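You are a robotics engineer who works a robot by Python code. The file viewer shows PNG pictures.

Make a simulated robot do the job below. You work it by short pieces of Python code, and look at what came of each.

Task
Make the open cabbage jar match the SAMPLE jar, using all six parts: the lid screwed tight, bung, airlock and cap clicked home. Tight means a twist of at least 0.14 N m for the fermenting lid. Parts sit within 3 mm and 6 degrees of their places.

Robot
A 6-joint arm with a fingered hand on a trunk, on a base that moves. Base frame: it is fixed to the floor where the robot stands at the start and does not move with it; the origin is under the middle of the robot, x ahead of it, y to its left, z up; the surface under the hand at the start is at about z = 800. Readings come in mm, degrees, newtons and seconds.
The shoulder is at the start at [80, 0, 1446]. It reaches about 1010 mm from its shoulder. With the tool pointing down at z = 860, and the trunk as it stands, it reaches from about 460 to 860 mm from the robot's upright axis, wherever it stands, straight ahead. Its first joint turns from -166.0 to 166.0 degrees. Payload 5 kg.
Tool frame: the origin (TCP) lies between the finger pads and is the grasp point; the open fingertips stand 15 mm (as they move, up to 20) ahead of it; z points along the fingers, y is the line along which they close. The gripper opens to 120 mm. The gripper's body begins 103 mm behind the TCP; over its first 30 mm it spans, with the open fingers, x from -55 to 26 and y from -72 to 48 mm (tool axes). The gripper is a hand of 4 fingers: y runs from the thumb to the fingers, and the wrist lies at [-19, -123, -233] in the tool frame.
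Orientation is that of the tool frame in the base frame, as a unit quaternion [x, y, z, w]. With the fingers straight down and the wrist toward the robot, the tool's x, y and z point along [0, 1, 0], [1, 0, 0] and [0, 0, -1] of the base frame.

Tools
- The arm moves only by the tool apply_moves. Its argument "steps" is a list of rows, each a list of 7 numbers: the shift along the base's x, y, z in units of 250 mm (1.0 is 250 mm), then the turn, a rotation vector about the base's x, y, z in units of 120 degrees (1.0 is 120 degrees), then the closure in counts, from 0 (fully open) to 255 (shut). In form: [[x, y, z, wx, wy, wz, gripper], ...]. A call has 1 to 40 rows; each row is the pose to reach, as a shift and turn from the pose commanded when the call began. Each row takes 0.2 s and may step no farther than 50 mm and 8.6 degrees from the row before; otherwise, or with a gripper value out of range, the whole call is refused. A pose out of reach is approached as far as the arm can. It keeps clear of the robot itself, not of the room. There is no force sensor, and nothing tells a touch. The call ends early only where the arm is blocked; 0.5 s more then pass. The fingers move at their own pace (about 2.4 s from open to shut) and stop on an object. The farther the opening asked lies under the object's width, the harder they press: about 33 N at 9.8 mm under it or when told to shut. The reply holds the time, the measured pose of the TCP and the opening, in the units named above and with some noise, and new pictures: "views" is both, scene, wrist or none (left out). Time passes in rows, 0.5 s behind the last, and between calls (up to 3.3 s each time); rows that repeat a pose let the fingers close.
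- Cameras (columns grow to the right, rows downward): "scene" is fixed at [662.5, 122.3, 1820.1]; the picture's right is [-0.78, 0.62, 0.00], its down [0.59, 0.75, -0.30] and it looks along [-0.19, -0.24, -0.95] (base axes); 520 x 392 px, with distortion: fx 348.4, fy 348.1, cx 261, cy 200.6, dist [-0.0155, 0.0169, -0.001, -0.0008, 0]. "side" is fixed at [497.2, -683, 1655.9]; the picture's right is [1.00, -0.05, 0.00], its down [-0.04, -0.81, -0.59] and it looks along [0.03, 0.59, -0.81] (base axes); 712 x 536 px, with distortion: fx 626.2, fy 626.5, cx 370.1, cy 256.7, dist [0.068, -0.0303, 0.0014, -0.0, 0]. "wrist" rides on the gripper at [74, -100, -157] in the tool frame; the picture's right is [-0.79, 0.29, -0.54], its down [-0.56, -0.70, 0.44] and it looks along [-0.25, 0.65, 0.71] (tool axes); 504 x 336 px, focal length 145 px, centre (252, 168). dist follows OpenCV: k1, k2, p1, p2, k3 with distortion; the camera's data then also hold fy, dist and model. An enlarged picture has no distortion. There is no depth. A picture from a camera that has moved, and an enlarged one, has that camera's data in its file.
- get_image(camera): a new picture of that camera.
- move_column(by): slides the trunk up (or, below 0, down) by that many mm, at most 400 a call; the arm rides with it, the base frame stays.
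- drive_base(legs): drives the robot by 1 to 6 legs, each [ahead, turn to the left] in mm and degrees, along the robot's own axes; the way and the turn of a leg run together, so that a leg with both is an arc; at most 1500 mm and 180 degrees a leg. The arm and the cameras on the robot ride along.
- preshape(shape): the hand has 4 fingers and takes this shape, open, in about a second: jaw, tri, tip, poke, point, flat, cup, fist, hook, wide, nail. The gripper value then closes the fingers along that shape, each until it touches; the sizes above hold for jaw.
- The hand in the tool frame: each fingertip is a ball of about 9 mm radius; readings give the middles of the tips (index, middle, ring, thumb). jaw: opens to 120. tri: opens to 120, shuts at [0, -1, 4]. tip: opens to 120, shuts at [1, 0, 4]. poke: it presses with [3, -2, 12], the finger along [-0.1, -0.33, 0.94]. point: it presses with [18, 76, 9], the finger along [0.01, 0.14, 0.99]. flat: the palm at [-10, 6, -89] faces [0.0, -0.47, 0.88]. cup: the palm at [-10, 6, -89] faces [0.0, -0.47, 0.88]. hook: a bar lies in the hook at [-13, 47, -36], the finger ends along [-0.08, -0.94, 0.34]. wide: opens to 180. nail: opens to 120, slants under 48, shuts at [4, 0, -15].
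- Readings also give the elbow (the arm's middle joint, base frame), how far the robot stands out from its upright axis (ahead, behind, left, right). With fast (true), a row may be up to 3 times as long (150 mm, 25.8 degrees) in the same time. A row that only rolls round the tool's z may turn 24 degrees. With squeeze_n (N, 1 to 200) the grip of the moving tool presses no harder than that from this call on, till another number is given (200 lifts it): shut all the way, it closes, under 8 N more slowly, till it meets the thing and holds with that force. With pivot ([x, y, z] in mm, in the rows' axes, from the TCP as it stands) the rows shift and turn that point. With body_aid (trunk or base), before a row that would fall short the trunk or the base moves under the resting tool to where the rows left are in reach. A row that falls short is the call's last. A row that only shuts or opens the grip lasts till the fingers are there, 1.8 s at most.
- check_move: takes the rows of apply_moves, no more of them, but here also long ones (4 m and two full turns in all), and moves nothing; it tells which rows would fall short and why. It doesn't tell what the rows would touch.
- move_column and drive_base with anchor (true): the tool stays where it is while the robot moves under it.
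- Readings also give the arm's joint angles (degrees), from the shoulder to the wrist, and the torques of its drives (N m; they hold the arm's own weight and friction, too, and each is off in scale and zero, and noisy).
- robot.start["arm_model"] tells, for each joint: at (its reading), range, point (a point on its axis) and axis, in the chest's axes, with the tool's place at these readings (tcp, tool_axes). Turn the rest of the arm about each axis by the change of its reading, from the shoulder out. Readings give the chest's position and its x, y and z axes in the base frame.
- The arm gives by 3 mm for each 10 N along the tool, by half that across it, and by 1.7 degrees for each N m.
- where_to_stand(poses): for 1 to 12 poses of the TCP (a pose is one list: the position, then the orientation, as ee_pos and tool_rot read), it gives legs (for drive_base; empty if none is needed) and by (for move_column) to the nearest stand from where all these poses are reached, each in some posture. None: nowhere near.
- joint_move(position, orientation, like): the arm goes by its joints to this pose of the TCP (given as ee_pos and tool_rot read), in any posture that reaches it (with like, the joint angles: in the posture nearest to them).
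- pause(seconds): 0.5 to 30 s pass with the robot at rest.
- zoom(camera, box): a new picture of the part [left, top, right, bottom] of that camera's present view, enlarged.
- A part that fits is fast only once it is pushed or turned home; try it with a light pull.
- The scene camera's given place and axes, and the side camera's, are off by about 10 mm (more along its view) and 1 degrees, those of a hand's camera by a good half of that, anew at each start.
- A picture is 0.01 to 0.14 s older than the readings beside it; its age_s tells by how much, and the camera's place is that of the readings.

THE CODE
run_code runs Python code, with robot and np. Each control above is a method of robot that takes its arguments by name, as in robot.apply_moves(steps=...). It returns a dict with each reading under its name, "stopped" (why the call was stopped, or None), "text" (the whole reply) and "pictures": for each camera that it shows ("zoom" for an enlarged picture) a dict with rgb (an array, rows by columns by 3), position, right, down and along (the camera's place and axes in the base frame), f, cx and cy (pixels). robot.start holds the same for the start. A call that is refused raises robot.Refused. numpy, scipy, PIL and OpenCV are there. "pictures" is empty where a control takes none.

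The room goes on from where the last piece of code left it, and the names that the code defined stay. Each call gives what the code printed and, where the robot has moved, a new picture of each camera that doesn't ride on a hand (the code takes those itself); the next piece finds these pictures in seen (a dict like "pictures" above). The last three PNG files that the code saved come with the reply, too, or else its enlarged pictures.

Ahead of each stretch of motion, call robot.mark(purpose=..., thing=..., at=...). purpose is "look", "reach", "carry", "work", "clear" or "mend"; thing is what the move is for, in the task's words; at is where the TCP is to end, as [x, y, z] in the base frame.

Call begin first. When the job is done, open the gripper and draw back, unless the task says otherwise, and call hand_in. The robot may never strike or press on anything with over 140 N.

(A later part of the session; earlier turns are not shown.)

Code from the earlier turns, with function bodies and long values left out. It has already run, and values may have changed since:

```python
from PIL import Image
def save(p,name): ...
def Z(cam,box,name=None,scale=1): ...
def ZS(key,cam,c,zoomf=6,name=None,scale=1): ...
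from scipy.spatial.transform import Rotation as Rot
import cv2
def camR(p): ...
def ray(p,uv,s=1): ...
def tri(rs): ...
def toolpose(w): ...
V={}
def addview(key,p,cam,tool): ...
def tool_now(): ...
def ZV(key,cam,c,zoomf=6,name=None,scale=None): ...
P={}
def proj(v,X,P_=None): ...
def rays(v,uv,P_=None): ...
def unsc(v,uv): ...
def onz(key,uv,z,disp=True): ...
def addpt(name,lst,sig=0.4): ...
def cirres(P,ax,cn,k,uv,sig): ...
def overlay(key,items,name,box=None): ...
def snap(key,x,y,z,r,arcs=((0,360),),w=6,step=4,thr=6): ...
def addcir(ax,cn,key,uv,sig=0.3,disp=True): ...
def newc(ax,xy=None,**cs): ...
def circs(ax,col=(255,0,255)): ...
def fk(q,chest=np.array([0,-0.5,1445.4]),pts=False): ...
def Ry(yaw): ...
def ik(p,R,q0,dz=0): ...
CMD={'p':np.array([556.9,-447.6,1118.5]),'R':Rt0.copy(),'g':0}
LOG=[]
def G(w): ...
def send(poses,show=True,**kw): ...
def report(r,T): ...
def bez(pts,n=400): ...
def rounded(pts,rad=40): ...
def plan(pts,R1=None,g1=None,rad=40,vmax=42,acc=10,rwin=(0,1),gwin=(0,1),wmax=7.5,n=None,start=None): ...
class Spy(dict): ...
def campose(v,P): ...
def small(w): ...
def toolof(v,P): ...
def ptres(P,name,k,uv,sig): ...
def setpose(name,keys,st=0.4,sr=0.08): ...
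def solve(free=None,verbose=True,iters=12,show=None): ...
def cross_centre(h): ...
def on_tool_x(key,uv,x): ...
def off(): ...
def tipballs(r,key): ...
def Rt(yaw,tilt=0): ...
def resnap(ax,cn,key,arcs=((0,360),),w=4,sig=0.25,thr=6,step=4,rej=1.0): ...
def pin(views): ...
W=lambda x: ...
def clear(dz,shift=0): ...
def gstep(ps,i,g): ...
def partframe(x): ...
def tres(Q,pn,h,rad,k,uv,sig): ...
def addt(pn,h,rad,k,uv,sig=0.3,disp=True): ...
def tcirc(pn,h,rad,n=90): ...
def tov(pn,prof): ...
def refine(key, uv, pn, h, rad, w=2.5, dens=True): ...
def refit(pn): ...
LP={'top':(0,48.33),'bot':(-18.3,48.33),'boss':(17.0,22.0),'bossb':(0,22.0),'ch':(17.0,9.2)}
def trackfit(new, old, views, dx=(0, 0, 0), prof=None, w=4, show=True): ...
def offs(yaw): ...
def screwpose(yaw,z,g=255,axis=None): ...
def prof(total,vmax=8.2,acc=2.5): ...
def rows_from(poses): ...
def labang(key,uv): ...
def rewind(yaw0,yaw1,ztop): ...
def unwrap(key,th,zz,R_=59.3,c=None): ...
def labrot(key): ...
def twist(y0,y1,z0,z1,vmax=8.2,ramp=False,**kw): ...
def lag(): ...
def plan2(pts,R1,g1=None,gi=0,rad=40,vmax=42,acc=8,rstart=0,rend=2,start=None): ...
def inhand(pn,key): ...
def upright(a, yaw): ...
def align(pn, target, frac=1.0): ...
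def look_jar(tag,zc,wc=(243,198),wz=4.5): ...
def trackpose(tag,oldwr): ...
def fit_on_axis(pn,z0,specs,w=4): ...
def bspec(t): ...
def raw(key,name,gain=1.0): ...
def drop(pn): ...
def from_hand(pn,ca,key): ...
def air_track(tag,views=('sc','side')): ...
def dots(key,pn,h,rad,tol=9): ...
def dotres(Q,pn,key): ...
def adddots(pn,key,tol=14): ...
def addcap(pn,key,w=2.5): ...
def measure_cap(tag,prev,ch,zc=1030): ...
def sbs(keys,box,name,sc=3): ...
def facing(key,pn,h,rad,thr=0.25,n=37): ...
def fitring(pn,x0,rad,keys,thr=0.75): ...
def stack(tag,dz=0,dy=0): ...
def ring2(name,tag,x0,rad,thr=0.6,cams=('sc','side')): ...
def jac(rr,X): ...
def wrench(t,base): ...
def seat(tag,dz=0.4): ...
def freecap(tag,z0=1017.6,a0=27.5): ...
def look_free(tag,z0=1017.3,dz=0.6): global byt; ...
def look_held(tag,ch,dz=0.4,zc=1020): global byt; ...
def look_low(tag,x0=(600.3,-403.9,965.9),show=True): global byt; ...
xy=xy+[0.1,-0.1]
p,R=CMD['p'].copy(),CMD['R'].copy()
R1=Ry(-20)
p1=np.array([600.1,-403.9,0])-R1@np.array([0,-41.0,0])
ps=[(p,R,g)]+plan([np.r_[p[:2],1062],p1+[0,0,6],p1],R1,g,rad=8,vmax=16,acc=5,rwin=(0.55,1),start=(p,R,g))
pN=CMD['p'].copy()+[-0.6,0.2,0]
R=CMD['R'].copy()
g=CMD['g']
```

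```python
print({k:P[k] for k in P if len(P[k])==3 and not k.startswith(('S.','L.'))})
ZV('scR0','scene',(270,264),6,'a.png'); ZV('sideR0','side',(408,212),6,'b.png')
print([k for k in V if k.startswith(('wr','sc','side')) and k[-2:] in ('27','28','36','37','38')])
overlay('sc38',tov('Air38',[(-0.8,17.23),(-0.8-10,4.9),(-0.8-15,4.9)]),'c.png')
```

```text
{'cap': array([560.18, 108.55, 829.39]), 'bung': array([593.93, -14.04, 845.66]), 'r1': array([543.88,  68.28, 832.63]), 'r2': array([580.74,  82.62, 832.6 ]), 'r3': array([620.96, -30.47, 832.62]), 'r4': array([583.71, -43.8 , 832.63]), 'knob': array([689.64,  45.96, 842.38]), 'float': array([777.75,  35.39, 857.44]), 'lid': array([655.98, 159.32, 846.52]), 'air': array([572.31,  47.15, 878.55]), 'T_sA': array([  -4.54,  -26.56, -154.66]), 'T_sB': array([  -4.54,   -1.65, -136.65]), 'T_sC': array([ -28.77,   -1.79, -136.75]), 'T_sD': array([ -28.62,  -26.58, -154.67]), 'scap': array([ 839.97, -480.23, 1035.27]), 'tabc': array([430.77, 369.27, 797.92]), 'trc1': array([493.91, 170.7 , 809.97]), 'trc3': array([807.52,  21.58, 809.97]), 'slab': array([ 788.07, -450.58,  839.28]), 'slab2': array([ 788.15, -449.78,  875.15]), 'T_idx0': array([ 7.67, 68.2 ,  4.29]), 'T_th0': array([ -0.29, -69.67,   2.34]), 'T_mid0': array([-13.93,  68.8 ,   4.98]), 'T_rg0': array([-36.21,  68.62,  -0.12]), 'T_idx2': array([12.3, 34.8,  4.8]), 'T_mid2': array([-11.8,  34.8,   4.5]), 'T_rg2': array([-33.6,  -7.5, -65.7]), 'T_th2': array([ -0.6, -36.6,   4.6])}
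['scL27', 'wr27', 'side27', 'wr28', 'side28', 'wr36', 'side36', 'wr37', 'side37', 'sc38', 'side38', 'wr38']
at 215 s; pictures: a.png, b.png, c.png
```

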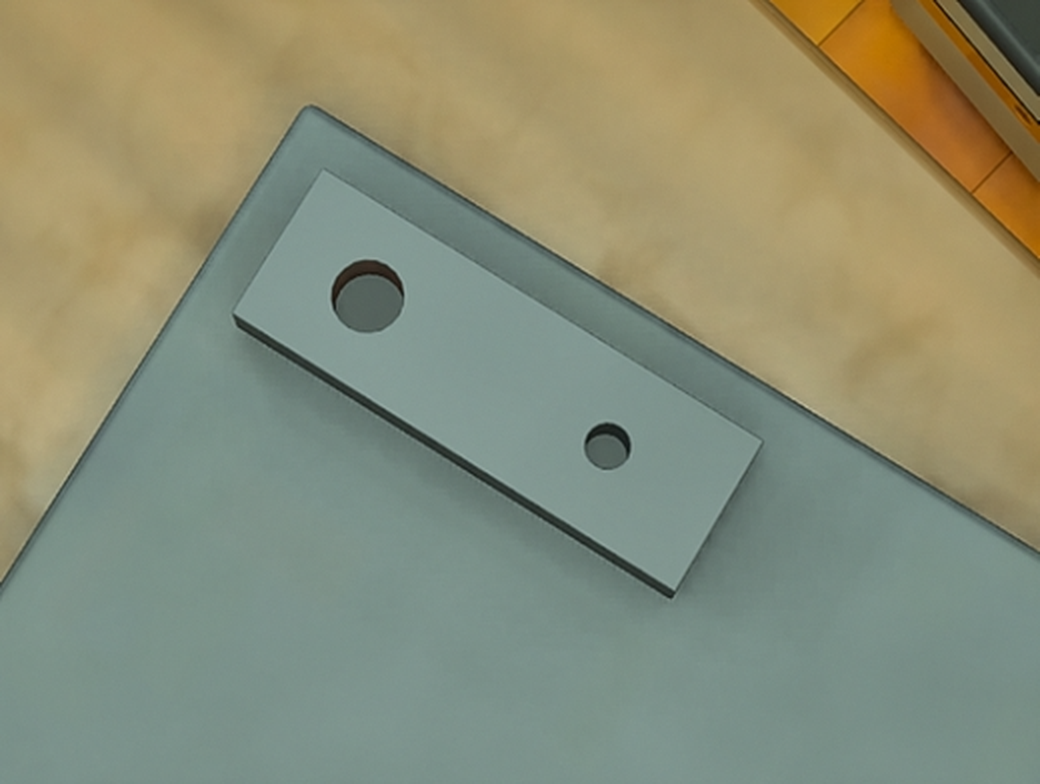

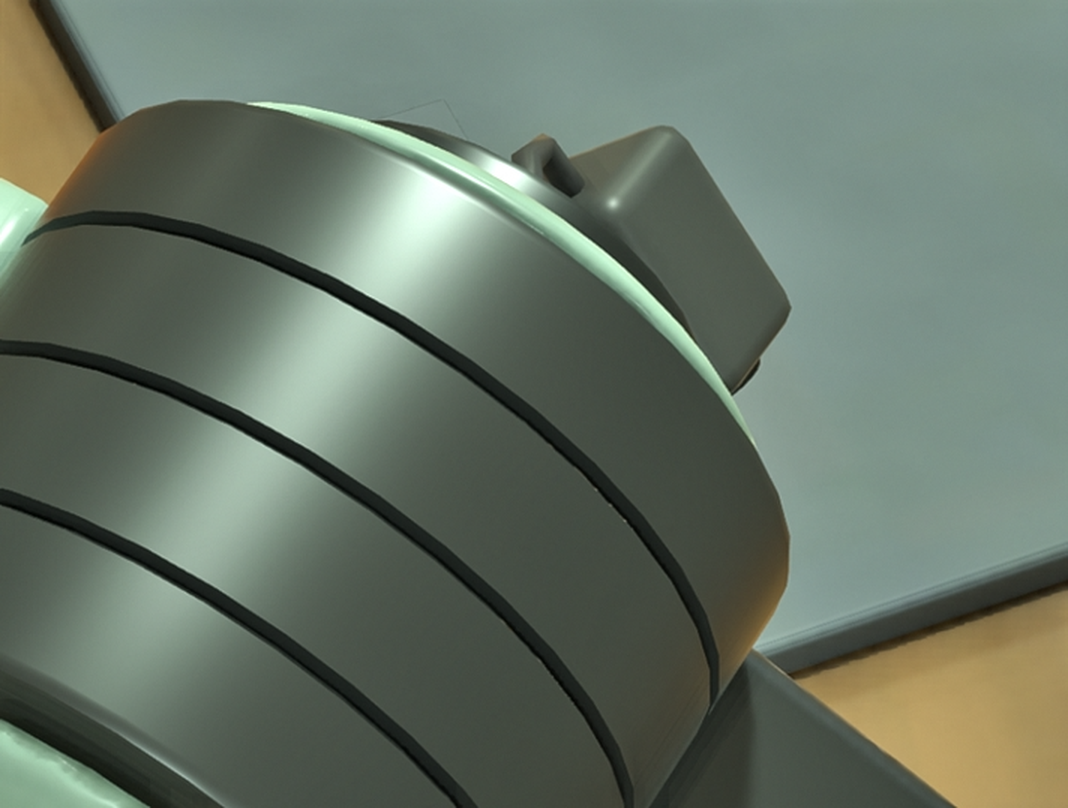

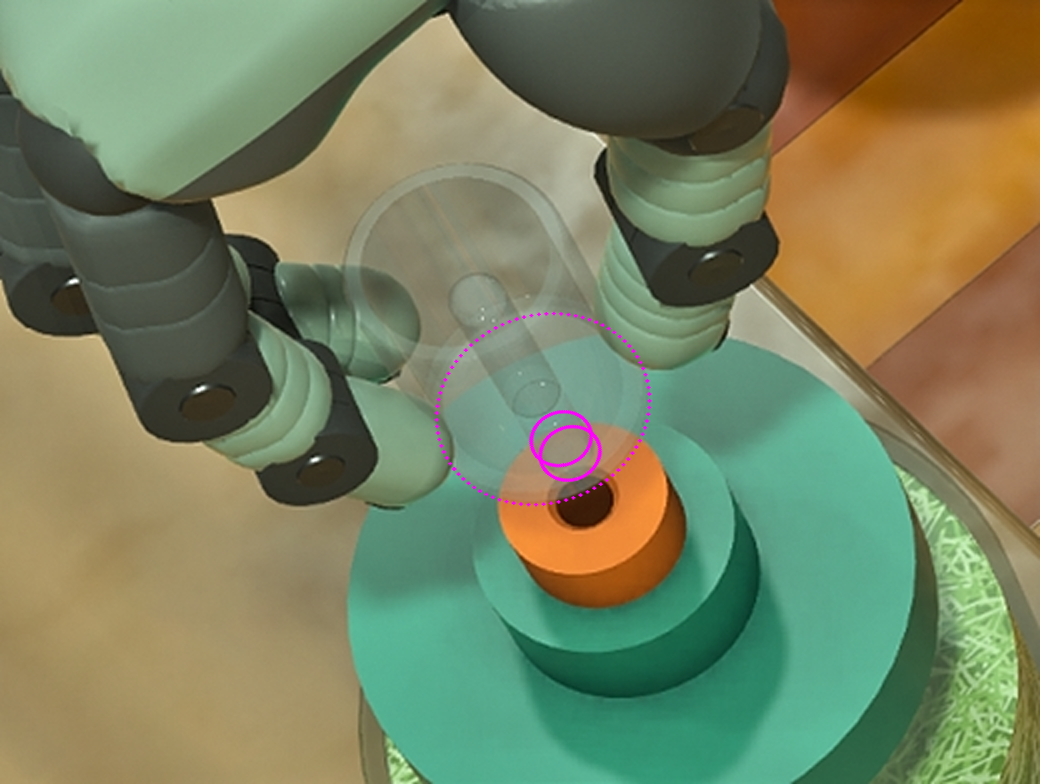

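```python
for i,(c_,r_,T_) in enumerate(LOG):
    R_=c_['R']; yaw=np.degrees(np.arctan2(R_[1,1],R_[0,1]))
    print(i,round(r_['time'],1) if 'time' in r_ else None,np.round(c_['p'],1),round(yaw,1),round(float(R_[2,2]),3),round(float(c_['g']),0),np.round(r_['ee_pos'],1),r_.get('gripper_opening',r_.get('opening')))
print(LOG[-1][1].keys())
print(list(V.keys()))
```

```text
.8] 19.5 -0.999 255.0 [593.9 -14.6 848.3] None
30 None [593.7 -14.2 848.3] 19.5 -0.999 255.0 [593.4 -14.8 848.8] None
31 None [593.7 -14.2 852.3] 19.5 -0.999 255.0 [593.8 -14.4 852.2] None
32 None [ 599.  -403.  1003.5] -20.0 -0.992 255.0 [ 599.9 -400.9 1003.2] None
33 None [ 598.9 -403.7  984.9] -19.7 -0.993 255.0 [ 599.4 -403.3  986.9] None
34 None [ 598.9 -403.5  978.9] -19.7 -0.993 255.0 [ 598.1 -403.   981.6] None
35 None [ 599.1 -403.5  972.9] -19.8 -0.996 255.0 [ 598.6 -402.4  980.1] None
36 None [ 628.4 -415.2 1000.2] -20.0 -1.0 170.0 [ 627.3 -417.1  999.3] None
37 None [ 629.6 -414.6  984.2] -20.0 -1.0 170.0 [ 630.1 -413.8  992.7] None
38 None [572.3  46.9 857.1] 0.0 -0.999 136.0 [572.7  46.4 856.6] None
39 None [571.6  47.2 857.1] 0.0 -0.999 255.0 [573.   45.8 857.2] None
40 None [571.6  47.2 862.1] 0.0 -0.999 255.0 [571.8  46.5 862.1] None
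41 None [ 600.3 -405.2 1027. ] -20.0 -0.999 255.0 [ 597.5 -407.5 1025.4] None
42 None [ 602.2 -403.  1017.9] -20.0 -0.999 255.0 [ 603.5 -403.8 1019.1] None
43 None [ 600.9 -403.4 1009.9] -20.0 -0.999 255.0 [ 600.8 -404.1 1009.9] None
44 None [ 600.8 -403.4  992.9] -20.0 -0.999 255.0 [ 601.  -403.7 1000.6] None
45 None [ 600.8 -403.4 1003.9] -20.0 -0.999 255.0 [ 601.3 -404.8 1001.4] None
46 None [ 600.8 -403.4 1000.9] -20.0 -0.999 144.0 [ 601.5 -405.  1001.2] None
47 None [776.4  35.7 857.6] 0.0 -0.999 170.0 [776.1  35.4 859.1] None
48 None [776.4  35.7 857.6] 0.0 -0.999 255.0 [777.8  36.  859.6] None
49 None [776.4  35.7 897.6] 0.0 -0.999 255.0 [776.6  36.4 897.1] None
50 None [ 599.6 -404.3 1081. ] -20.0 -0.999 255.0 [ 599.2 -404.7 1081.9] None
51 None [ 599.4 -402.7 1074.7] -20.1 -0.998 255.0 [ 599.5 -402.4 1075.4] None
52 None [ 600.  -403.4 1042.2] -20.1 -0.998 255.0 [ 599.6 -404.6 1042.4] None
53 None [ 600.  -403.4 1042.2] -20.1 -0.998 204.0 [ 599.7 -404.6 1042.6] None
54 None [559.3 108.2 860.5] 15.0 -0.999 132.0 [559.5 108.6 859. ] None
55 None [557.9 107.8 829.3] 15.0 -1.0 132.0 [558.3 107.1 828.7] None
56 None [557.9 107.8 829.3] 15.0 -1.0 255.0 [558.1 107.1 828.7] None
57 None [557.9 107.8 869.3] 15.0 -1.0 255.0 [557.8 106.8 870.6] None
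58 None [ 599.5 -403.7 1052.2] -20.0 -0.999 255.0 [ 600.9 -403.3 1051.6] None
59 None [ 598.7 -404.4 1043.3] -20.0 -0.999 255.0 [ 599.3 -405.7 1044.5] None
60 None [ 599.1 -403.9 1033.3] -20.0 -0.999 255.0 [ 599.9 -404.8 1035.5] None
61 None [ 599.2 -403.7 1025.8] -20.0 -0.999 255.0 [ 598.3 -404.7 1032.9] None
62 None [ 599.2 -403.7 1036.5] -20.0 -0.999 255.0 [ 599.5 -403.5 1035.9] None
63 None [ 599.2 -403.7 1023. ] -20.0 -0.999 255.0 [ 599.4 -403.6 1030.8] None
64 None [ 599.2 -403.7 1034.8] -20.0 -0.999 255.0 [ 600.3 -404.4 1034.3] None
65 None [ 598.7 -404.2 1044.8] -20.0 -0.999 255.0 [ 598.9 -404.  1045.9] None
66 None [ 599.1 -403.9 1033.2] -20.0 -0.998 255.0 [ 598.  -403.1 1034.1] None
67 None [ 599.3 -404.1 1023. ] -20.0 -0.998 255.0 [ 598.4 -403.6 1032.5] None
68 None [ 599.3 -404.1 1031.8] -20.0 -0.998 255.0 [ 598.9 -404.5 1033.3] None
69 None [ 599.3 -404.  1033.3] -20.0 -0.999 255.0 [ 600.3 -404.8 1033.3] None
70 None [ 634.5 -416.6 1056. ] -20.0 -1.0 153.0 [ 634.9 -417.4 1056.4] None
71 None [ 634.5 -416.6 1047. ] -20.0 -1.0 153.0 [ 634.2 -416.8 1050. ] None
72 None [ 634.5 -416.6 1043. ] -20.0 -1.0 153.0 [ 633.6 -418.4 1049.9] None
73 None [ 634.9 -417.  1037. ] -20.0 -1.0 153.0 [ 633.7 -418.4 1049.4] None
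74 None [ 634.5 -416.6 1058. ] -20.0 -1.0 153.0 [ 633.5 -416.3 1058. ] None
75 None [ 599.8 -403.4 1031.5] -20.0 -1.0 136.0 [ 598.8 -404.2 1031.9] None
76 None [ 599.8 -403.4 1033.1] -20.0 -1.0 255.0 [ 599.7 -402.7 1033.3] None
77 None [ 600.3 -403.4 1076.1] -20.0 -1.0 255.0 [ 600.7 -403.7 1075.8] None
78 None [ 600.1 -403.9 1034.3] -20.0 -1.0 255.0 [ 600.4 -403.2 1033.3] None
79 None [ 600.5 -404.4 1033.5] -20.0 -1.0 255.0 [ 601.2 -406.  1034. ] None
80 None [ 599.9 -404.3 1033.3] -20.0 -1.0 255.0 [ 601.1 -405.8 1034.1] None
81 None [ 600.  -404.3 1032. ] -20.0 -1.0 255.0 [ 599.5 -405.3 1032.6] None
82 None [ 599.4 -404.  1024.5] -20.0 -1.0 255.0 [ 599.9 -404.1 1030.9] None
83 None [ 599.9 -404.1 1032. ] -20.0 -1.0 255.0 [ 600.1 -403.7 1033.3] None
84 None [ 600.4 -403.7 1032. ] -20.0 -1.0 255.0 [ 600.1 -403.6 1033.6] None
85 None [ 600.8 -403.7 1032. ] -20.0 -1.0 255.0 [ 601.4 -403.1 1034.4] None
86 None [ 634.6 -416.4 1085. ] -20.0 -1.0 153.0 [ 634.3 -417.5 1085.1] None
87 None [ 634.6 -416.4 1036. ] -20.0 -1.0 153.0 [ 635.1 -416.3 1050.5] None
88 None [ 599.9 -404.1 1025.5] -20.0 -1.0 132.0 [ 600.2 -403.2 1024.4] None
89 None [ 599.9 -404.3 1004.5] -20.0 -1.0 255.0 [ 600.3 -404.6 1005.6] None
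90 None [ 600.3 -404.8  998. ] -20.0 -1.0 255.0 [ 601.1 -405.1 1004.1] None
91 None [ 600.  -404.5 1006.5] -20.0 -1.0 255.0 [ 600.1 -404.3 1008.6] None
92 None [ 600.1 -404.6 1004.6] -20.0 -1.0 255.0 [ 600.8 -404.8 1005.8] None
93 None [ 638.2 -417.9 1056. ] -20.0 -1.0 136.0 [ 640.4 -418.1 1055.5] None
94 None [ 637.6 -417.7 1043.5] -20.0 -1.0 136.0 [ 637.3 -417.3 1049.2] None
dict_keys(['stopped', 'text', 't', 'ee_pos', 'tool_rot', 'grip_width', 'shape', 'fingertips', 'joint angles', 'joint torques', 'elbow', "joints allow a turn about the tool's z of", 'trunk travel left (down, up)', 'robot x, y, heading', 'stands out', 'chest position', 'chest axes', 'pictures'])
['side_rack', 'side_w', 'side_lid', 'sc_rack', 'sc_w', 'wr_tray', 'sc_jar', 'sc_hand', 'sc_samp', 'side_jar', 'side_samp', 'wr_jar', 'wr_samp', 'side_hand', 'sc_plate', 'side_plate', 'wr_tips', 'sc_corner', 'side_corner', 'side_scap', 'sc_h1', 'wr_h1', 'side_h1', 'wr2_lid', 'wr2_rack', 'wr2_w', 'sc2_h', 'side2_h', 'side2_jar', 'wr2_f', 'wr3_w', 'side3_h', 'side4_h', 'sc4_h', 'wr4', 'side4_z', 'wr5_w', 'side5_h', 'wr5', 'wr6_w', 'side6_h', 'wr7_w', 'side7_h', 'wr8_w', 'side8_h', 'wr9_w', 'side9_h', 'sc9_h', 'wr10_w', 'side10_h', 'wr11_w', 'side11_h', 'wr12_w', 'side12_h', 'sc12_h', 'wr13_w', 'sc13_h', 'wr14_w', 'sc14_h', 'wr15', 'side15', 'side15_jar', 'wr16', 'side16', 'wr17', 'side17', 'sc17', 'wr18', 'side18', 'sc18', 'wr19', 'side19', 'sc19', 'wr20', 'side20', 'sc20', 'scL20', 'side21', 'wr21', 'sc_s2', 'side_s2', 'scL21', 'side22', 'sc22', 'scL23', 'wr23', 'side23', 'scL24', 'scL25', 'scL26', 'scL27', 'wr24', 'side24', 'wr25', 'side25', 'side25j', 'sc25j', 'wr26', 'side26', 'wr27', 'side27', 'wr28', 'side28', 'wr29', 'side29', 'sc29', 'side29r', 'sc30', 'side30', 'wr30', 'sc31', 'side31', 'wr31', 'sc32',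 'side32', 'wr32', 'sc33', 'side33', 'wr33', 'sc34', 'side34', 'wr34', 'wr35', 'side35', 'sc35j', 'side35j', 'wr35j', 'wr36', 'side36', 'wr37', 'side37', 'sc38', 'side38', 'wr38', 'sc39', 'side39', 'wr39', 'sc40', 'side40', 'wr40', 'sc41', 'side41', 'wr41', 'sc42', 'side42', 'wr42', 'wr43', 'side43', 'sc43j', 'side43j', 'wr43j', 'wrF0', 'sideF0', 'wr44', 'side44', 'wr45', 'side45', 'sc46', 'side46', 'wr46', 'sc47', 'side47', 'wr47', 'sc48', 'side48', 'wr48', 'sc49', 'side49', 'wr49', 'sideC0', 'scC0', 'sideS0', 'scS0', 'wr50', 'side50', 'sc50j', 'side50j', 'wr50j', 'wr51', 'side51', 'wr52', 'side52', 'wr53', 'side53', 'sc54', 'side54', 'wr54', 'tmp', 'sc55', 'side55', 'wr55', 'sc56', 'side56', 'wr56', 'sc57', 'side57', 'wr57', 'sc58', 'side58', 'wr58', 'sc59', 'side59', 'wr59', 'sc60', 'side60', 'wr60', 'sc61', 'side61', 'wr61', 'sc62', 'side62', 'wr62', 'sc63', 'side63', 'wr63', 'sc64', 'side64', 'wr64', 'sc65', 'side65', 'wr65', 'sc66', 'side66', 'wr66', 'sc67', 'side67', 'wr67', 'sc68', 'side68', 'wr68', 'sc69', 'side69', 'wr69', 'sc70', 'side70', 'wr70', 'sc71', 'side71', 'wr71', 'sc72', 'side72', 'wr72', 'sc73', 'side73', 'wr73', 'sc74', 'side74', 'wr74', 'sc75', 'side75', 'wr75', 'sc76', 'side76', 'wr76', 'sc77', 'side77', 'wr77', 'sc78', 'side78', 'wr78', 'sc79', 'side79', 'wr79', 'sc80', 'side80', 'wr80', 'sc81', 'side81', 'wr81', 'sc82', 'side82', 'wr82', 'sc83', 'side83', 'wr83', 'sc84', 'side84', 'wr84', 'sc85', 'side85', 'wr85', 'sc86', 'side86', 'wr86', 'sc87', 'side87', 'wr87', 'sc88', 'side88', 'wr88', 'sc89', 'side89', 'wr89', 'sc90', 'side90', 'wr90', 'scR0', 'sideR0']
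at 215 s; pictures: none, as the robot has not moved
```

```python
def grid(keys,name,cols=2,h=536):
    ims=[]
    for k in keys:
        im=np.asarray(V[k]['rgb']).astype(np.uint8); s=h/im.shape[0]; im=cv2.resize(im,(int(712*h/536),h),interpolation=cv2.INTER_CUBIC).copy()
        cv2.putText(im,k,(5,20),cv2.FONT_HERSHEY_SIMPLEX,0.7,(255,255,0),2); ims.append(im)
    while len(ims)%cols: ims.append(np.zeros_like(ims[0]))
    Image.fromarray(np.concatenate([np.concatenate(ims[i:i+cols],1) for i in range(0,len(ims),cols)],0)).save(name)
grid(['scR0','sideR0','side_rack','wr2_rack'],'a.png')
grid(['side29r','side29','side28','wr28'],'b.png')
grid(['side30','sc30','wr30','side31'],'c.png')
```

```text
at 215 s; pictures: a.png, b.png, c.png
```

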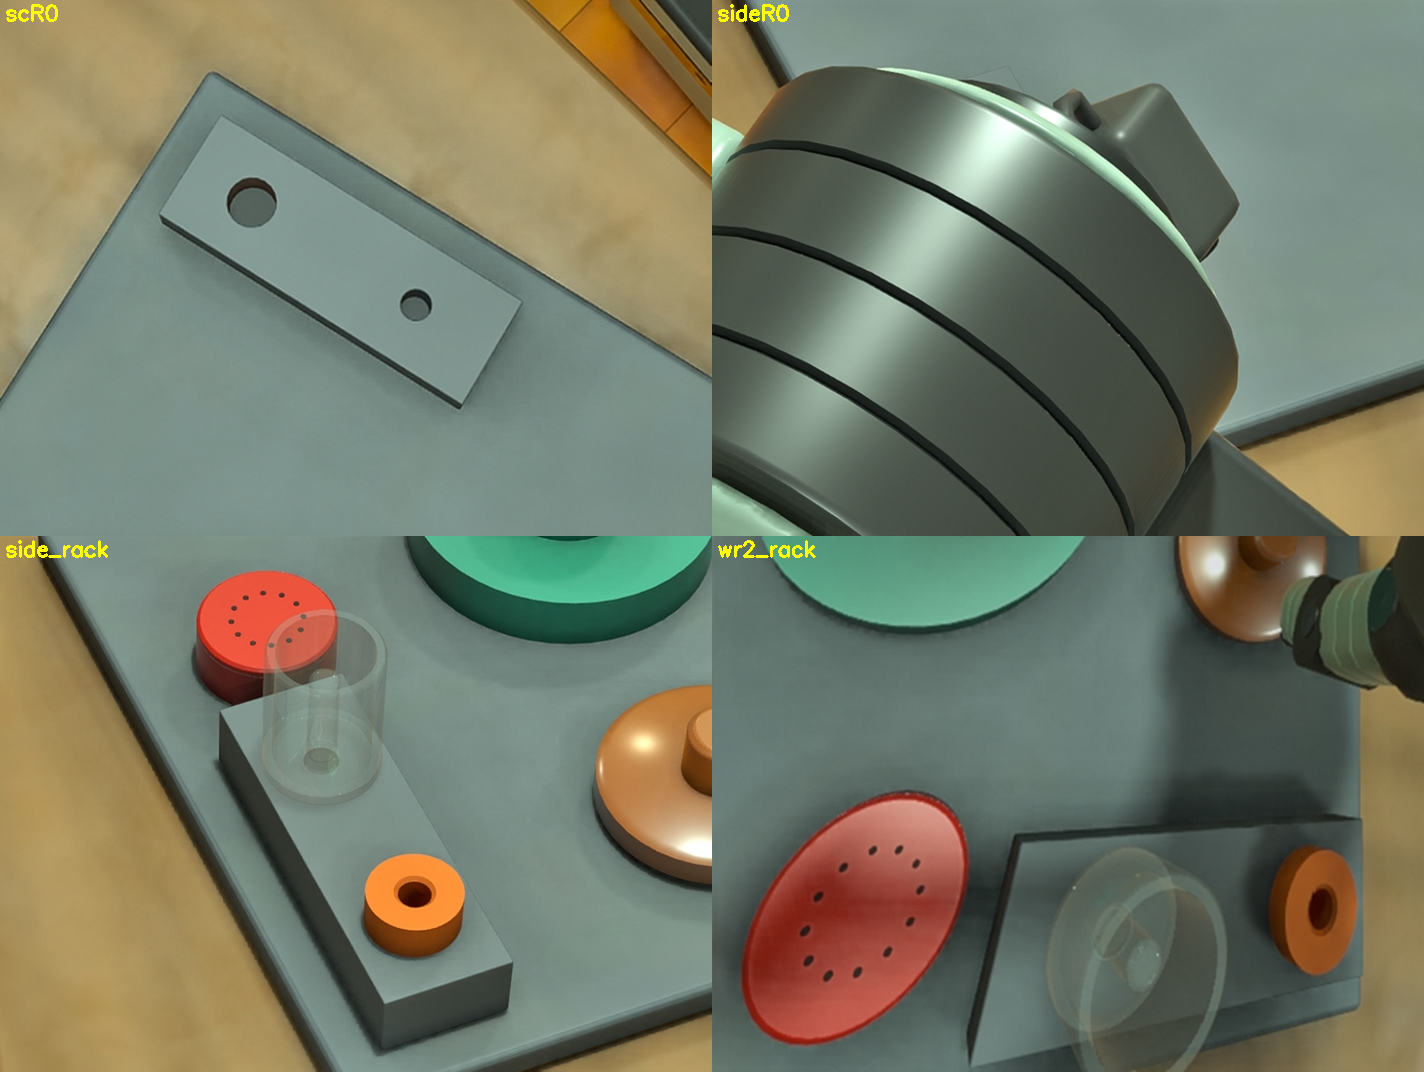

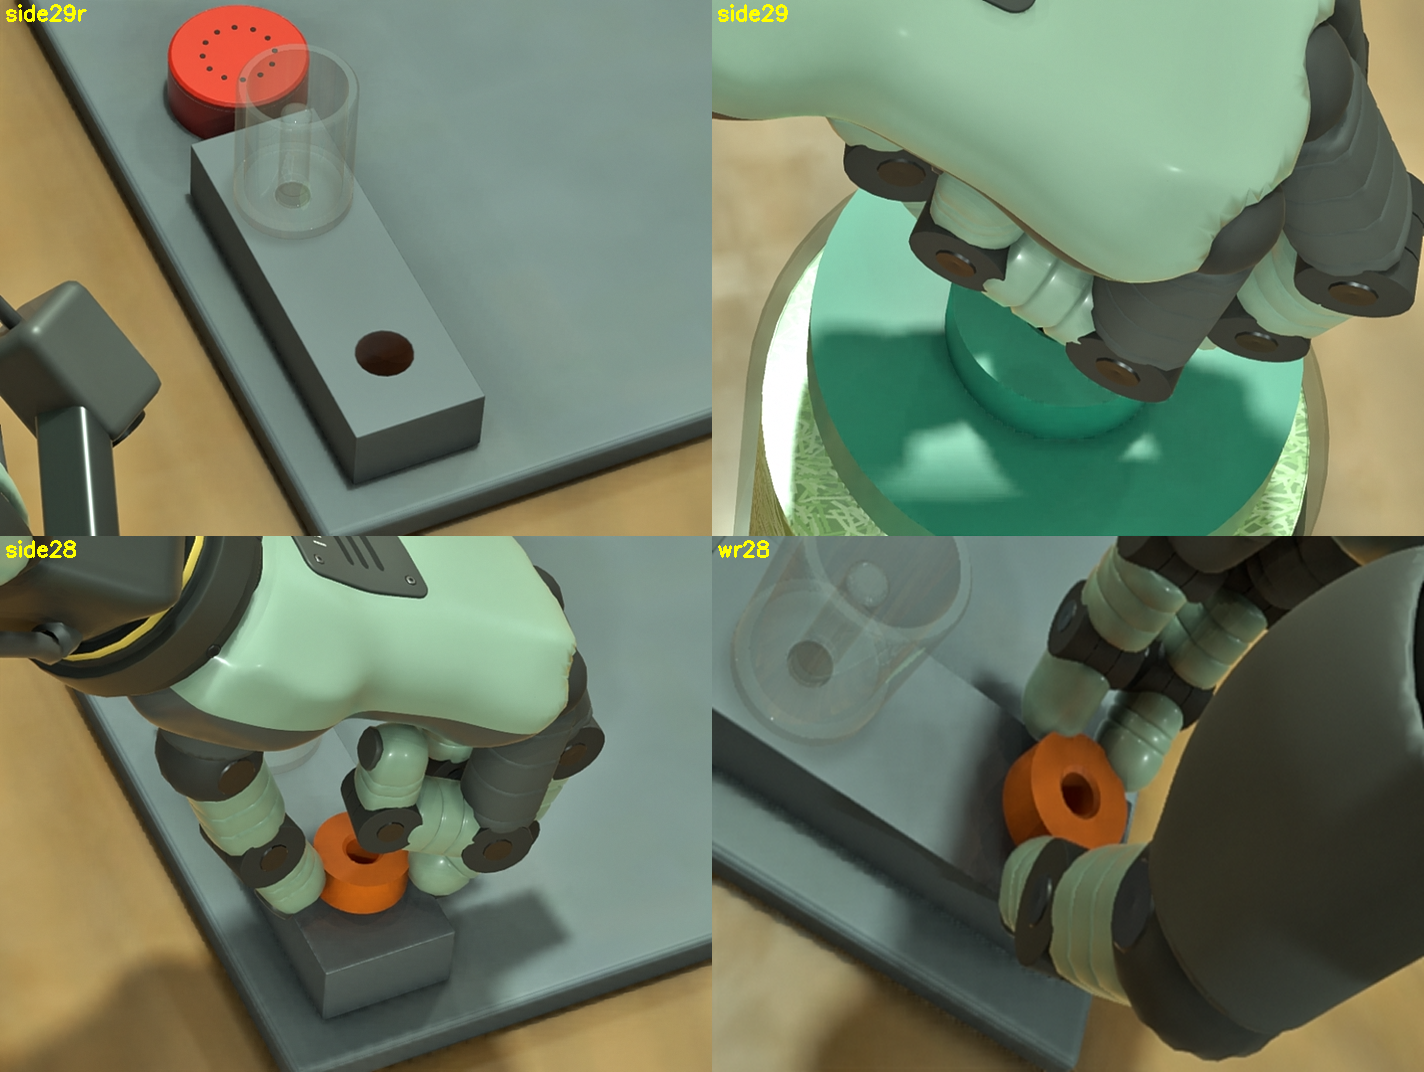

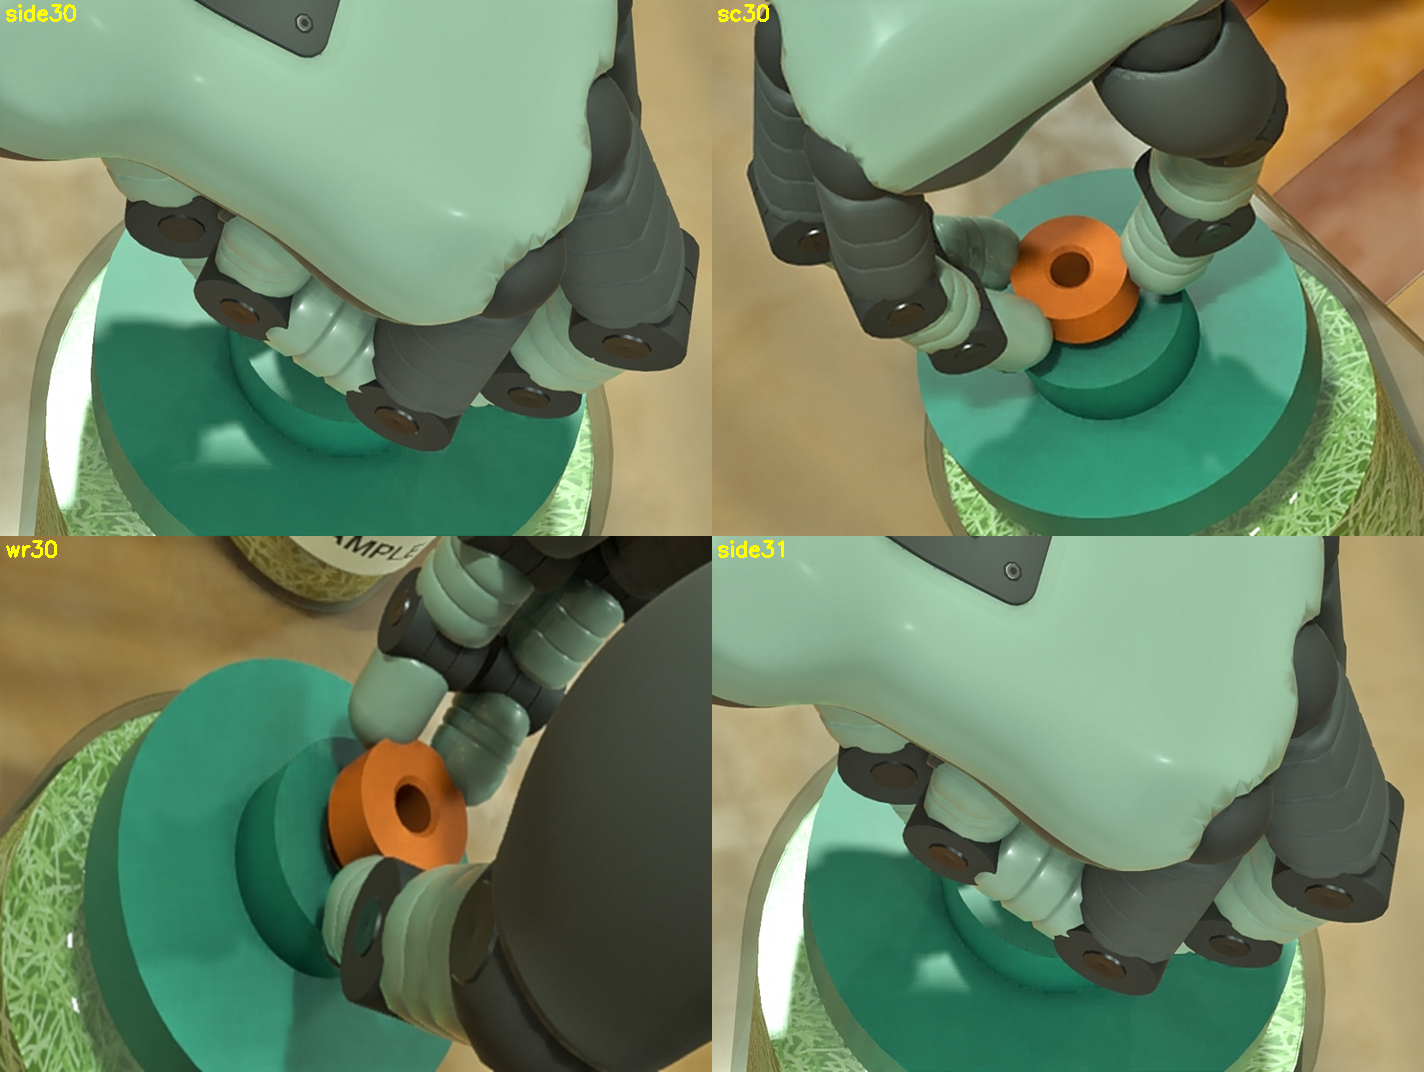

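```python
np.set_printoptions(suppress=True,precision=2,linewidth=200)
Tlog=np.array([T[1] for c_,r_,T in LOG])
byt={rr['t']:(c_,rr,T) for c_,rr,T in LOG}
for n in range(30,91):
    t=str(n); k='sc'+t if 'sc'+t in V else ('sc'+t+'j' if 'sc'+t+'j' in V else None)
    if k is None: continue
    tp=V[k]['tool'][1]; i=int(np.argmin(np.linalg.norm(Tlog-tp,axis=1)))
    tt=k[2:]
    s=''
    if 'Bg2_'+tt in P and 'Boss2_'+tt in P: s=str((P['Bg2_'+tt][:3]-P['Boss2_'+tt][:3]-[0.01,-0.01,0.40]).round(2))
    cp=P['Cap'+tt].round(2) if 'Cap'+tt in P else ''
    print(tt,i,LOG[i][1]['t'],'cmd',LOG[i][0]['p'].round(1),'T',tp.round(1),'w',LOG[i][1]['grip_width'],'seat',s,'cap',cp)
```

```text
30 33 101.7 cmd [ 598.9 -403.7  984.9] T [ 599.9 -403.8  985.6] w 23.6 seat  cap 
31 34 103.0 cmd [ 598.9 -403.5  978.9] T [ 598.9 -402.6  981.5] w 22.3 seat [-0.21 -0.05  3.17] cap 
32 35 104.3 cmd [ 599.1 -403.5  972.9] T [ 600.5 -403.5  980.4] w 22.2 seat [ 0.07 -0.47  1.3 ] cap 
33 36 107.5 cmd [ 628.4 -415.2 1000.2] T [ 628.5 -415.8  999.7] w 41.4 seat [ 0.32 -0.23  1.15] cap 
34 37 109.4 cmd [ 629.6 -414.6  984.2] T [ 631.4 -414.7  991.9] w 40.4 seat [ 0.   -0.   -0.01] cap 
35j 38 113.7 cmd [572.3  46.9 857.1] T [573.   46.7 856.5] w 54.6 seat [0.   0.01 0.02] cap 
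38 41 122.3 cmd [ 600.3 -405.2 1027. ] T [ 599.3 -405.5 1026. ] w 25.7 seat [-0.01  0.01  0.05] cap 
39 42 123.8 cmd [ 602.2 -403.  1017.9] T [ 603.1 -402.4 1019.2] w 25.7 seat  cap 
40 43 125.7 cmd [ 600.9 -403.4 1009.9] T [ 602.1 -403.6 1010.7] w 25.8 seat [-0.    0.    0.02] cap 
41 44 127.7 cmd [ 600.8 -403.4  992.9] T [ 600.3 -404.2 1000.4] w 22.7 seat [-0.01  0.02  0.01] cap 
42 45 129.0 cmd [ 600.8 -403.4 1003.9] T [ 601.7 -403.6 1002.3] w 22.6 seat [ 0.03 -0.    0.  ] cap 
43j 47 135.2 cmd [776.4  35.7 857.6] T [777.2  36.8 857.3] w 40.4 seat [0.   0.01 0.04] cap 
46 50 143.9 cmd [ 599.6 -404.3 1081. ] T [ 600.2 -404.4 1080.7] w 11.8 seat [ 0.02 -0.01 -0.  ] cap 
47 51 144.8 cmd [ 599.4 -402.7 1074.7] T [ 599.3 -402.8 1074.3] w 11.8 seat  cap 
48 52 146.4 cmd [ 600.  -403.4 1042.2] T [ 599.3 -403.5 1042.1] w 11.8 seat  cap 
49 53 147.9 cmd [ 600.  -403.4 1042.2] T [ 599.4 -403.6 1042.2] w 22.0 seat [ 0.01 -0.   -0.  ] cap 
50j 54 152.0 cmd [559.3 108.2 860.5] T [559.9 109.9 860. ] w 54.0 seat [ 0.01 -0.01 -0.  ] cap 
54 58 161.6 cmd [ 599.5 -403.7 1052.2] T [ 600.9 -403.2 1051.3] w 33.3 seat [ 0.03 -0.    0.  ] cap [ 601.09 -403.15 1034.71   -0.15    0.03]
55 59 162.5 cmd [ 598.7 -404.4 1043.3] T [ 600.1 -404.8 1042.2] w 33.3 seat [-0.02  0.01  0.02] cap [ 599.49 -404.61 1026.72   -0.16    0.02]
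56 60 163.5 cmd [ 599.1 -403.9 1033.3] T [ 598.9 -405.  1034.7] w 33.2 seat [ 0.02 -0.01 -0.01] cap [ 599.89 -404.29 1017.67   -0.04   -0.09]
57 61 164.5 cmd [ 599.2 -403.7 1025.8] T [ 600.6 -404.6 1031.7] w 34.0 seat [ 0.   -0.   -0.03] cap [ 600.07 -403.95 1016.41   -0.02   -0.17]
58 62 165.5 cmd [ 599.2 -403.7 1036.5] T [ 599.5 -404.4 1036.4] w 33.9 seat [-0.05  0.44  2.73] cap [ 600.06 -403.   1019.27   -0.65   -0.08]
59 63 166.8 cmd [ 599.2 -403.7 1023. ] T [ 599.4 -403.3 1031.7] w 33.6 seat [-0.19  0.4  -0.18] cap [ 599.99 -403.46 1016.21   -0.1     0.09]
60 64 168.4 cmd [ 599.2 -403.7 1034.8] T [ 599.9 -404.2 1035.6] w 33.5 seat [0.1  0.39 1.48] cap [ 600.72 -403.47 1018.11   -0.19    0.6 ]
61 65 169.4 cmd [ 598.7 -404.2 1044.8] T [ 599.  -404.5 1044.9] w 33.5 seat  cap [ 599.67 -404.21 1028.17    0.02    0.6 ]
62 66 170.6 cmd [ 599.1 -403.9 1033.2] T [ 599.5 -404.4 1034.4] w 33.5 seat [-0.27  0.31  0.99] cap [ 599.84 -403.65 1017.51   -0.12   -0.07]
63 67 172.0 cmd [ 599.3 -404.1 1023. ] T [ 599.7 -404.7 1031.4] w 33.9 seat [-0.18  0.38 -0.17] cap [ 599.94 -403.67 1016.27    0.2    -0.06]
64 68 173.1 cmd [ 599.3 -404.1 1031.8] T [ 600.2 -404.6 1033. ] w 33.9 seat [-0.07  0.31 -0.06] cap [ 600.2  -404.07 1016.43    0.55    0.11]
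65 69 174.8 cmd [ 599.3 -404.  1033.3] T [ 599.1 -402.9 1034.3] w 32.3 seat [0.36 0.23 0.97] cap [ 600.21 -403.46 1017.57   -0.3    -0.38]
66 70 177.7 cmd [ 634.5 -416.6 1056. ] T [ 634.4 -416.1 1056.8] w 47.7 seat [0.23 0.32 1.12] cap [ 600.31 -403.55 1017.85    0.02    0.07]
67 71 178.8 cmd [ 634.5 -416.6 1047. ] T [ 635.4 -416.3 1051.7] w 48.5 seat [ 0.23  0.26 -0.19] cap [ 600.42 -403.6  1016.42   -0.03   -0.1 ]
68 72 179.5 cmd [ 634.5 -416.6 1043. ] T [ 632.9 -417.1 1050.1] w 48.2 seat [ 0.24  0.26 -0.18] cap [ 600.4  -403.59 1016.35   -0.07   -0.08]
69 73 180.3 cmd [ 634.9 -417.  1037. ] T [ 635.3 -416.1 1049.6] w 48.8 seat [ 0.24  0.24 -0.19] cap [ 600.39 -403.56 1016.35   -0.14   -0.11]
70 74 181.7 cmd [ 634.5 -416.6 1058. ] T [ 634.2 -418.2 1057.3] w 46.5 seat [ 0.23  0.24 -0.19] cap [ 600.37 -403.57 1016.48    0.08   -0.03]
71 75 183.6 cmd [ 599.8 -403.4 1031.5] T [ 600.2 -402.9 1030.9] w 55.5 seat [ 0.23  0.24 -0.2 ] cap [ 600.33 -403.68 1016.39   -0.03   -0.02]
72 76 186.1 cmd [ 599.8 -403.4 1033.1] T [ 600.7 -404.8 1034.3] w 34.7 seat [0.02 0.36 2.01] cap [ 599.78 -403.82 1018.62    0.25   -0.44]
73 77 187.8 cmd [ 600.3 -403.4 1076.1] T [ 600.8 -403.5 1076.5] w 34.7 seat [ 0.43  0.18 44.63] cap [ 600.44 -403.72 1061.22    0.01   -0.15]
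74 78 189.6 cmd [ 600.1 -403.9 1034.3] T [ 599.7 -403.3 1033.6] w 33.0 seat [0.27 0.02 2.06] cap [ 599.94 -403.58 1018.66   -0.51   -0.61]
75 79 190.1 cmd [ 600.5 -404.4 1033.5] T [ 601.7 -405.2 1032.4] w 33.0 seat [ 0.48 -0.09  1.74] cap [ 600.62 -404.22 1018.31    0.16   -0.06]
76 80 190.4 cmd [ 599.9 -404.3 1033.3] T [ 601.6 -405.2 1032.6] w 33.0 seat [ 0.45 -0.08  1.76] cap [ 600.52 -404.11 1018.34    0.01   -0.09]
77 81 190.9 cmd [ 600.  -404.3 1032. ] T [ 601.7 -405.1 1033.9] w 32.5 seat [ 0.4  -0.24  1.07] cap [ 600.6  -404.35 1017.63    0.09    0.1 ]
78 82 192.1 cmd [ 599.4 -404.  1024.5] T [ 600.6 -403.6 1030.1] w 32.8 seat [-0.4  -0.18 -0.2 ] cap [ 599.66 -404.1  1016.26   -0.08    0.04]
79 83 194.0 cmd [ 599.9 -404.1 1032. ] T [ 600.1 -403.9 1032. ] w 32.3 seat [-0.34 -0.31  1.07] cap [ 599.63 -404.3  1017.61    0.07   -0.15]
80 84 194.9 cmd [ 600.4 -403.7 1032. ] T [ 601.1 -402.7 1032.6] w 32.6 seat [-0.24  0.1   1.15] cap [ 600.34 -403.57 1017.74   -0.44    0.55]
81 85 195.9 cmd [ 600.8 -403.7 1032. ] T [ 600.9 -402.7 1032.4] w 32.7 seat [ 0.45 -0.01  1.04] cap [ 601.2  -403.44 1017.67   -0.74    0.79]
82 86 199.2 cmd [ 634.6 -416.4 1085. ] T [ 633.7 -416.7 1084. ] w 46.5 seat [ 0.38 -0.02  1.1 ] cap [ 600.48 -403.9  1017.85   -0.06   -0.01]
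83 87 200.1 cmd [ 634.6 -416.4 1036. ] T [ 634.8 -415.1 1050.1] w 48.3 seat [ 0.35 -0.04 -0.17] cap [ 600.49 -403.77 1016.31   -0.27    0.13]
84 88 202.6 cmd [ 599.9 -404.1 1025.5] T [ 601.8 -404.1 1024.4] w 57.0 seat [ 0.38 -0.05 -0.18] cap [ 600.45 -404.16 1016.04    0.08   -0.05]
85 89 206.3 cmd [ 599.9 -404.3 1004.5] T [ 600.2 -404.  1005.4] w 28.0 seat [-0.09  0.18 -0.18] cap [ 600.02 -403.89 1016.01   -0.08   -0.22]
86 90 207.3 cmd [ 600.3 -404.8  998. ] T [ 600.8 -403.6 1004.2] w 27.7 seat [-0.24  0.13 -0.2 ] cap [ 599.86 -403.77 1016.33    0.07    0.01]
87 91 208.9 cmd [ 600.  -404.5 1006.5] T [ 599.8 -404.8 1007.8] w 28.3 seat [-0.26  0.18  2.35] cap [ 600.21 -403.98 1018.79    0.29    0.28]
88 92 209.6 cmd [ 600.1 -404.6 1004.6] T [ 601.6 -404.  1005.4] w 28.3 seat [0.06 0.01 1.05] cap [ 600.35 -404.34 1017.38    0.39    0.13]
89 93 213.5 cmd [ 638.2 -417.9 1056. ] T [ 639.1 -417.9 1055.4] w 54.9 seat [0.05 0.06 1.13] cap [ 600.16 -403.8  1017.85    0.03    0.03]
90 94 214.7 cmd [ 637.6 -417.7 1043.5] T [ 637.9 -417.9 1049.8] w 56.5 seat [ 0.07  0.02 -0.18] cap [ 600.26 -403.67 1016.4    -0.1    -0.15]
at 215 s; pictures: none, as the robot has not moved
```

```python
grid(['wr29','sc29','wr73','side73'],'a.png')
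grid(['sc73','sc25j','side25j','side34'],'b.png')
grid(['side90','sc90','side84','wr84'],'c.png')
print(LP)
print({k:np.round(v,2) for k,v in P.items() if k.startswith(('L.','S.','B.','A.','R'))})
```

```text
{'top': (0, 48.33), 'bot': (-18.3, 48.33), 'boss': (17.0, 22.0), 'bossb': (0, 22.0), 'ch': (17.0, 9.2)}
{'L.top': array([829.7 ,  48.31]), 'L.bot': array([811.68,  48.29]), 'L.boss': array([846.41,  21.96]), 'L.ch': array([846.44,   9.15]), 'L.hole': array([844.96,   8.09]), 'S.top': array([948.81,  48.44]), 'S.bot': array([930.81,  48.39]), 'S.boss': array([966.32,  22.05]), 'S.bossb': array([948.84,  21.87]), 'S.cab': array([903.43,  56.38]), 'S.bung': array([966.28,  14.14]), 'S.capb': array([1016.68,   21.14]), 'S.air': array([977.66,  17.28]), 'S.fl': array([982.37,  10.98]), 'B.top': array([845.31,  14.08]), 'B.bot': array([833.85,  14.06]), 'B.ch': array([845.35,   5.85]), 'A.top': array([878.92,  17.2 ]), 'A.topi': array([878.92,  14.61]), 'A.bot': array([833.89,  17.27]), 'A.tube': array([867.96,   4.59]), 'A.hole': array([832.73,   5.28]), 'S.cbot': array([804.16,  55.17]), 'S.jbot': array([799.17,  58.47])}
at 215 s; pictures: a.png, b.png, c.png
```

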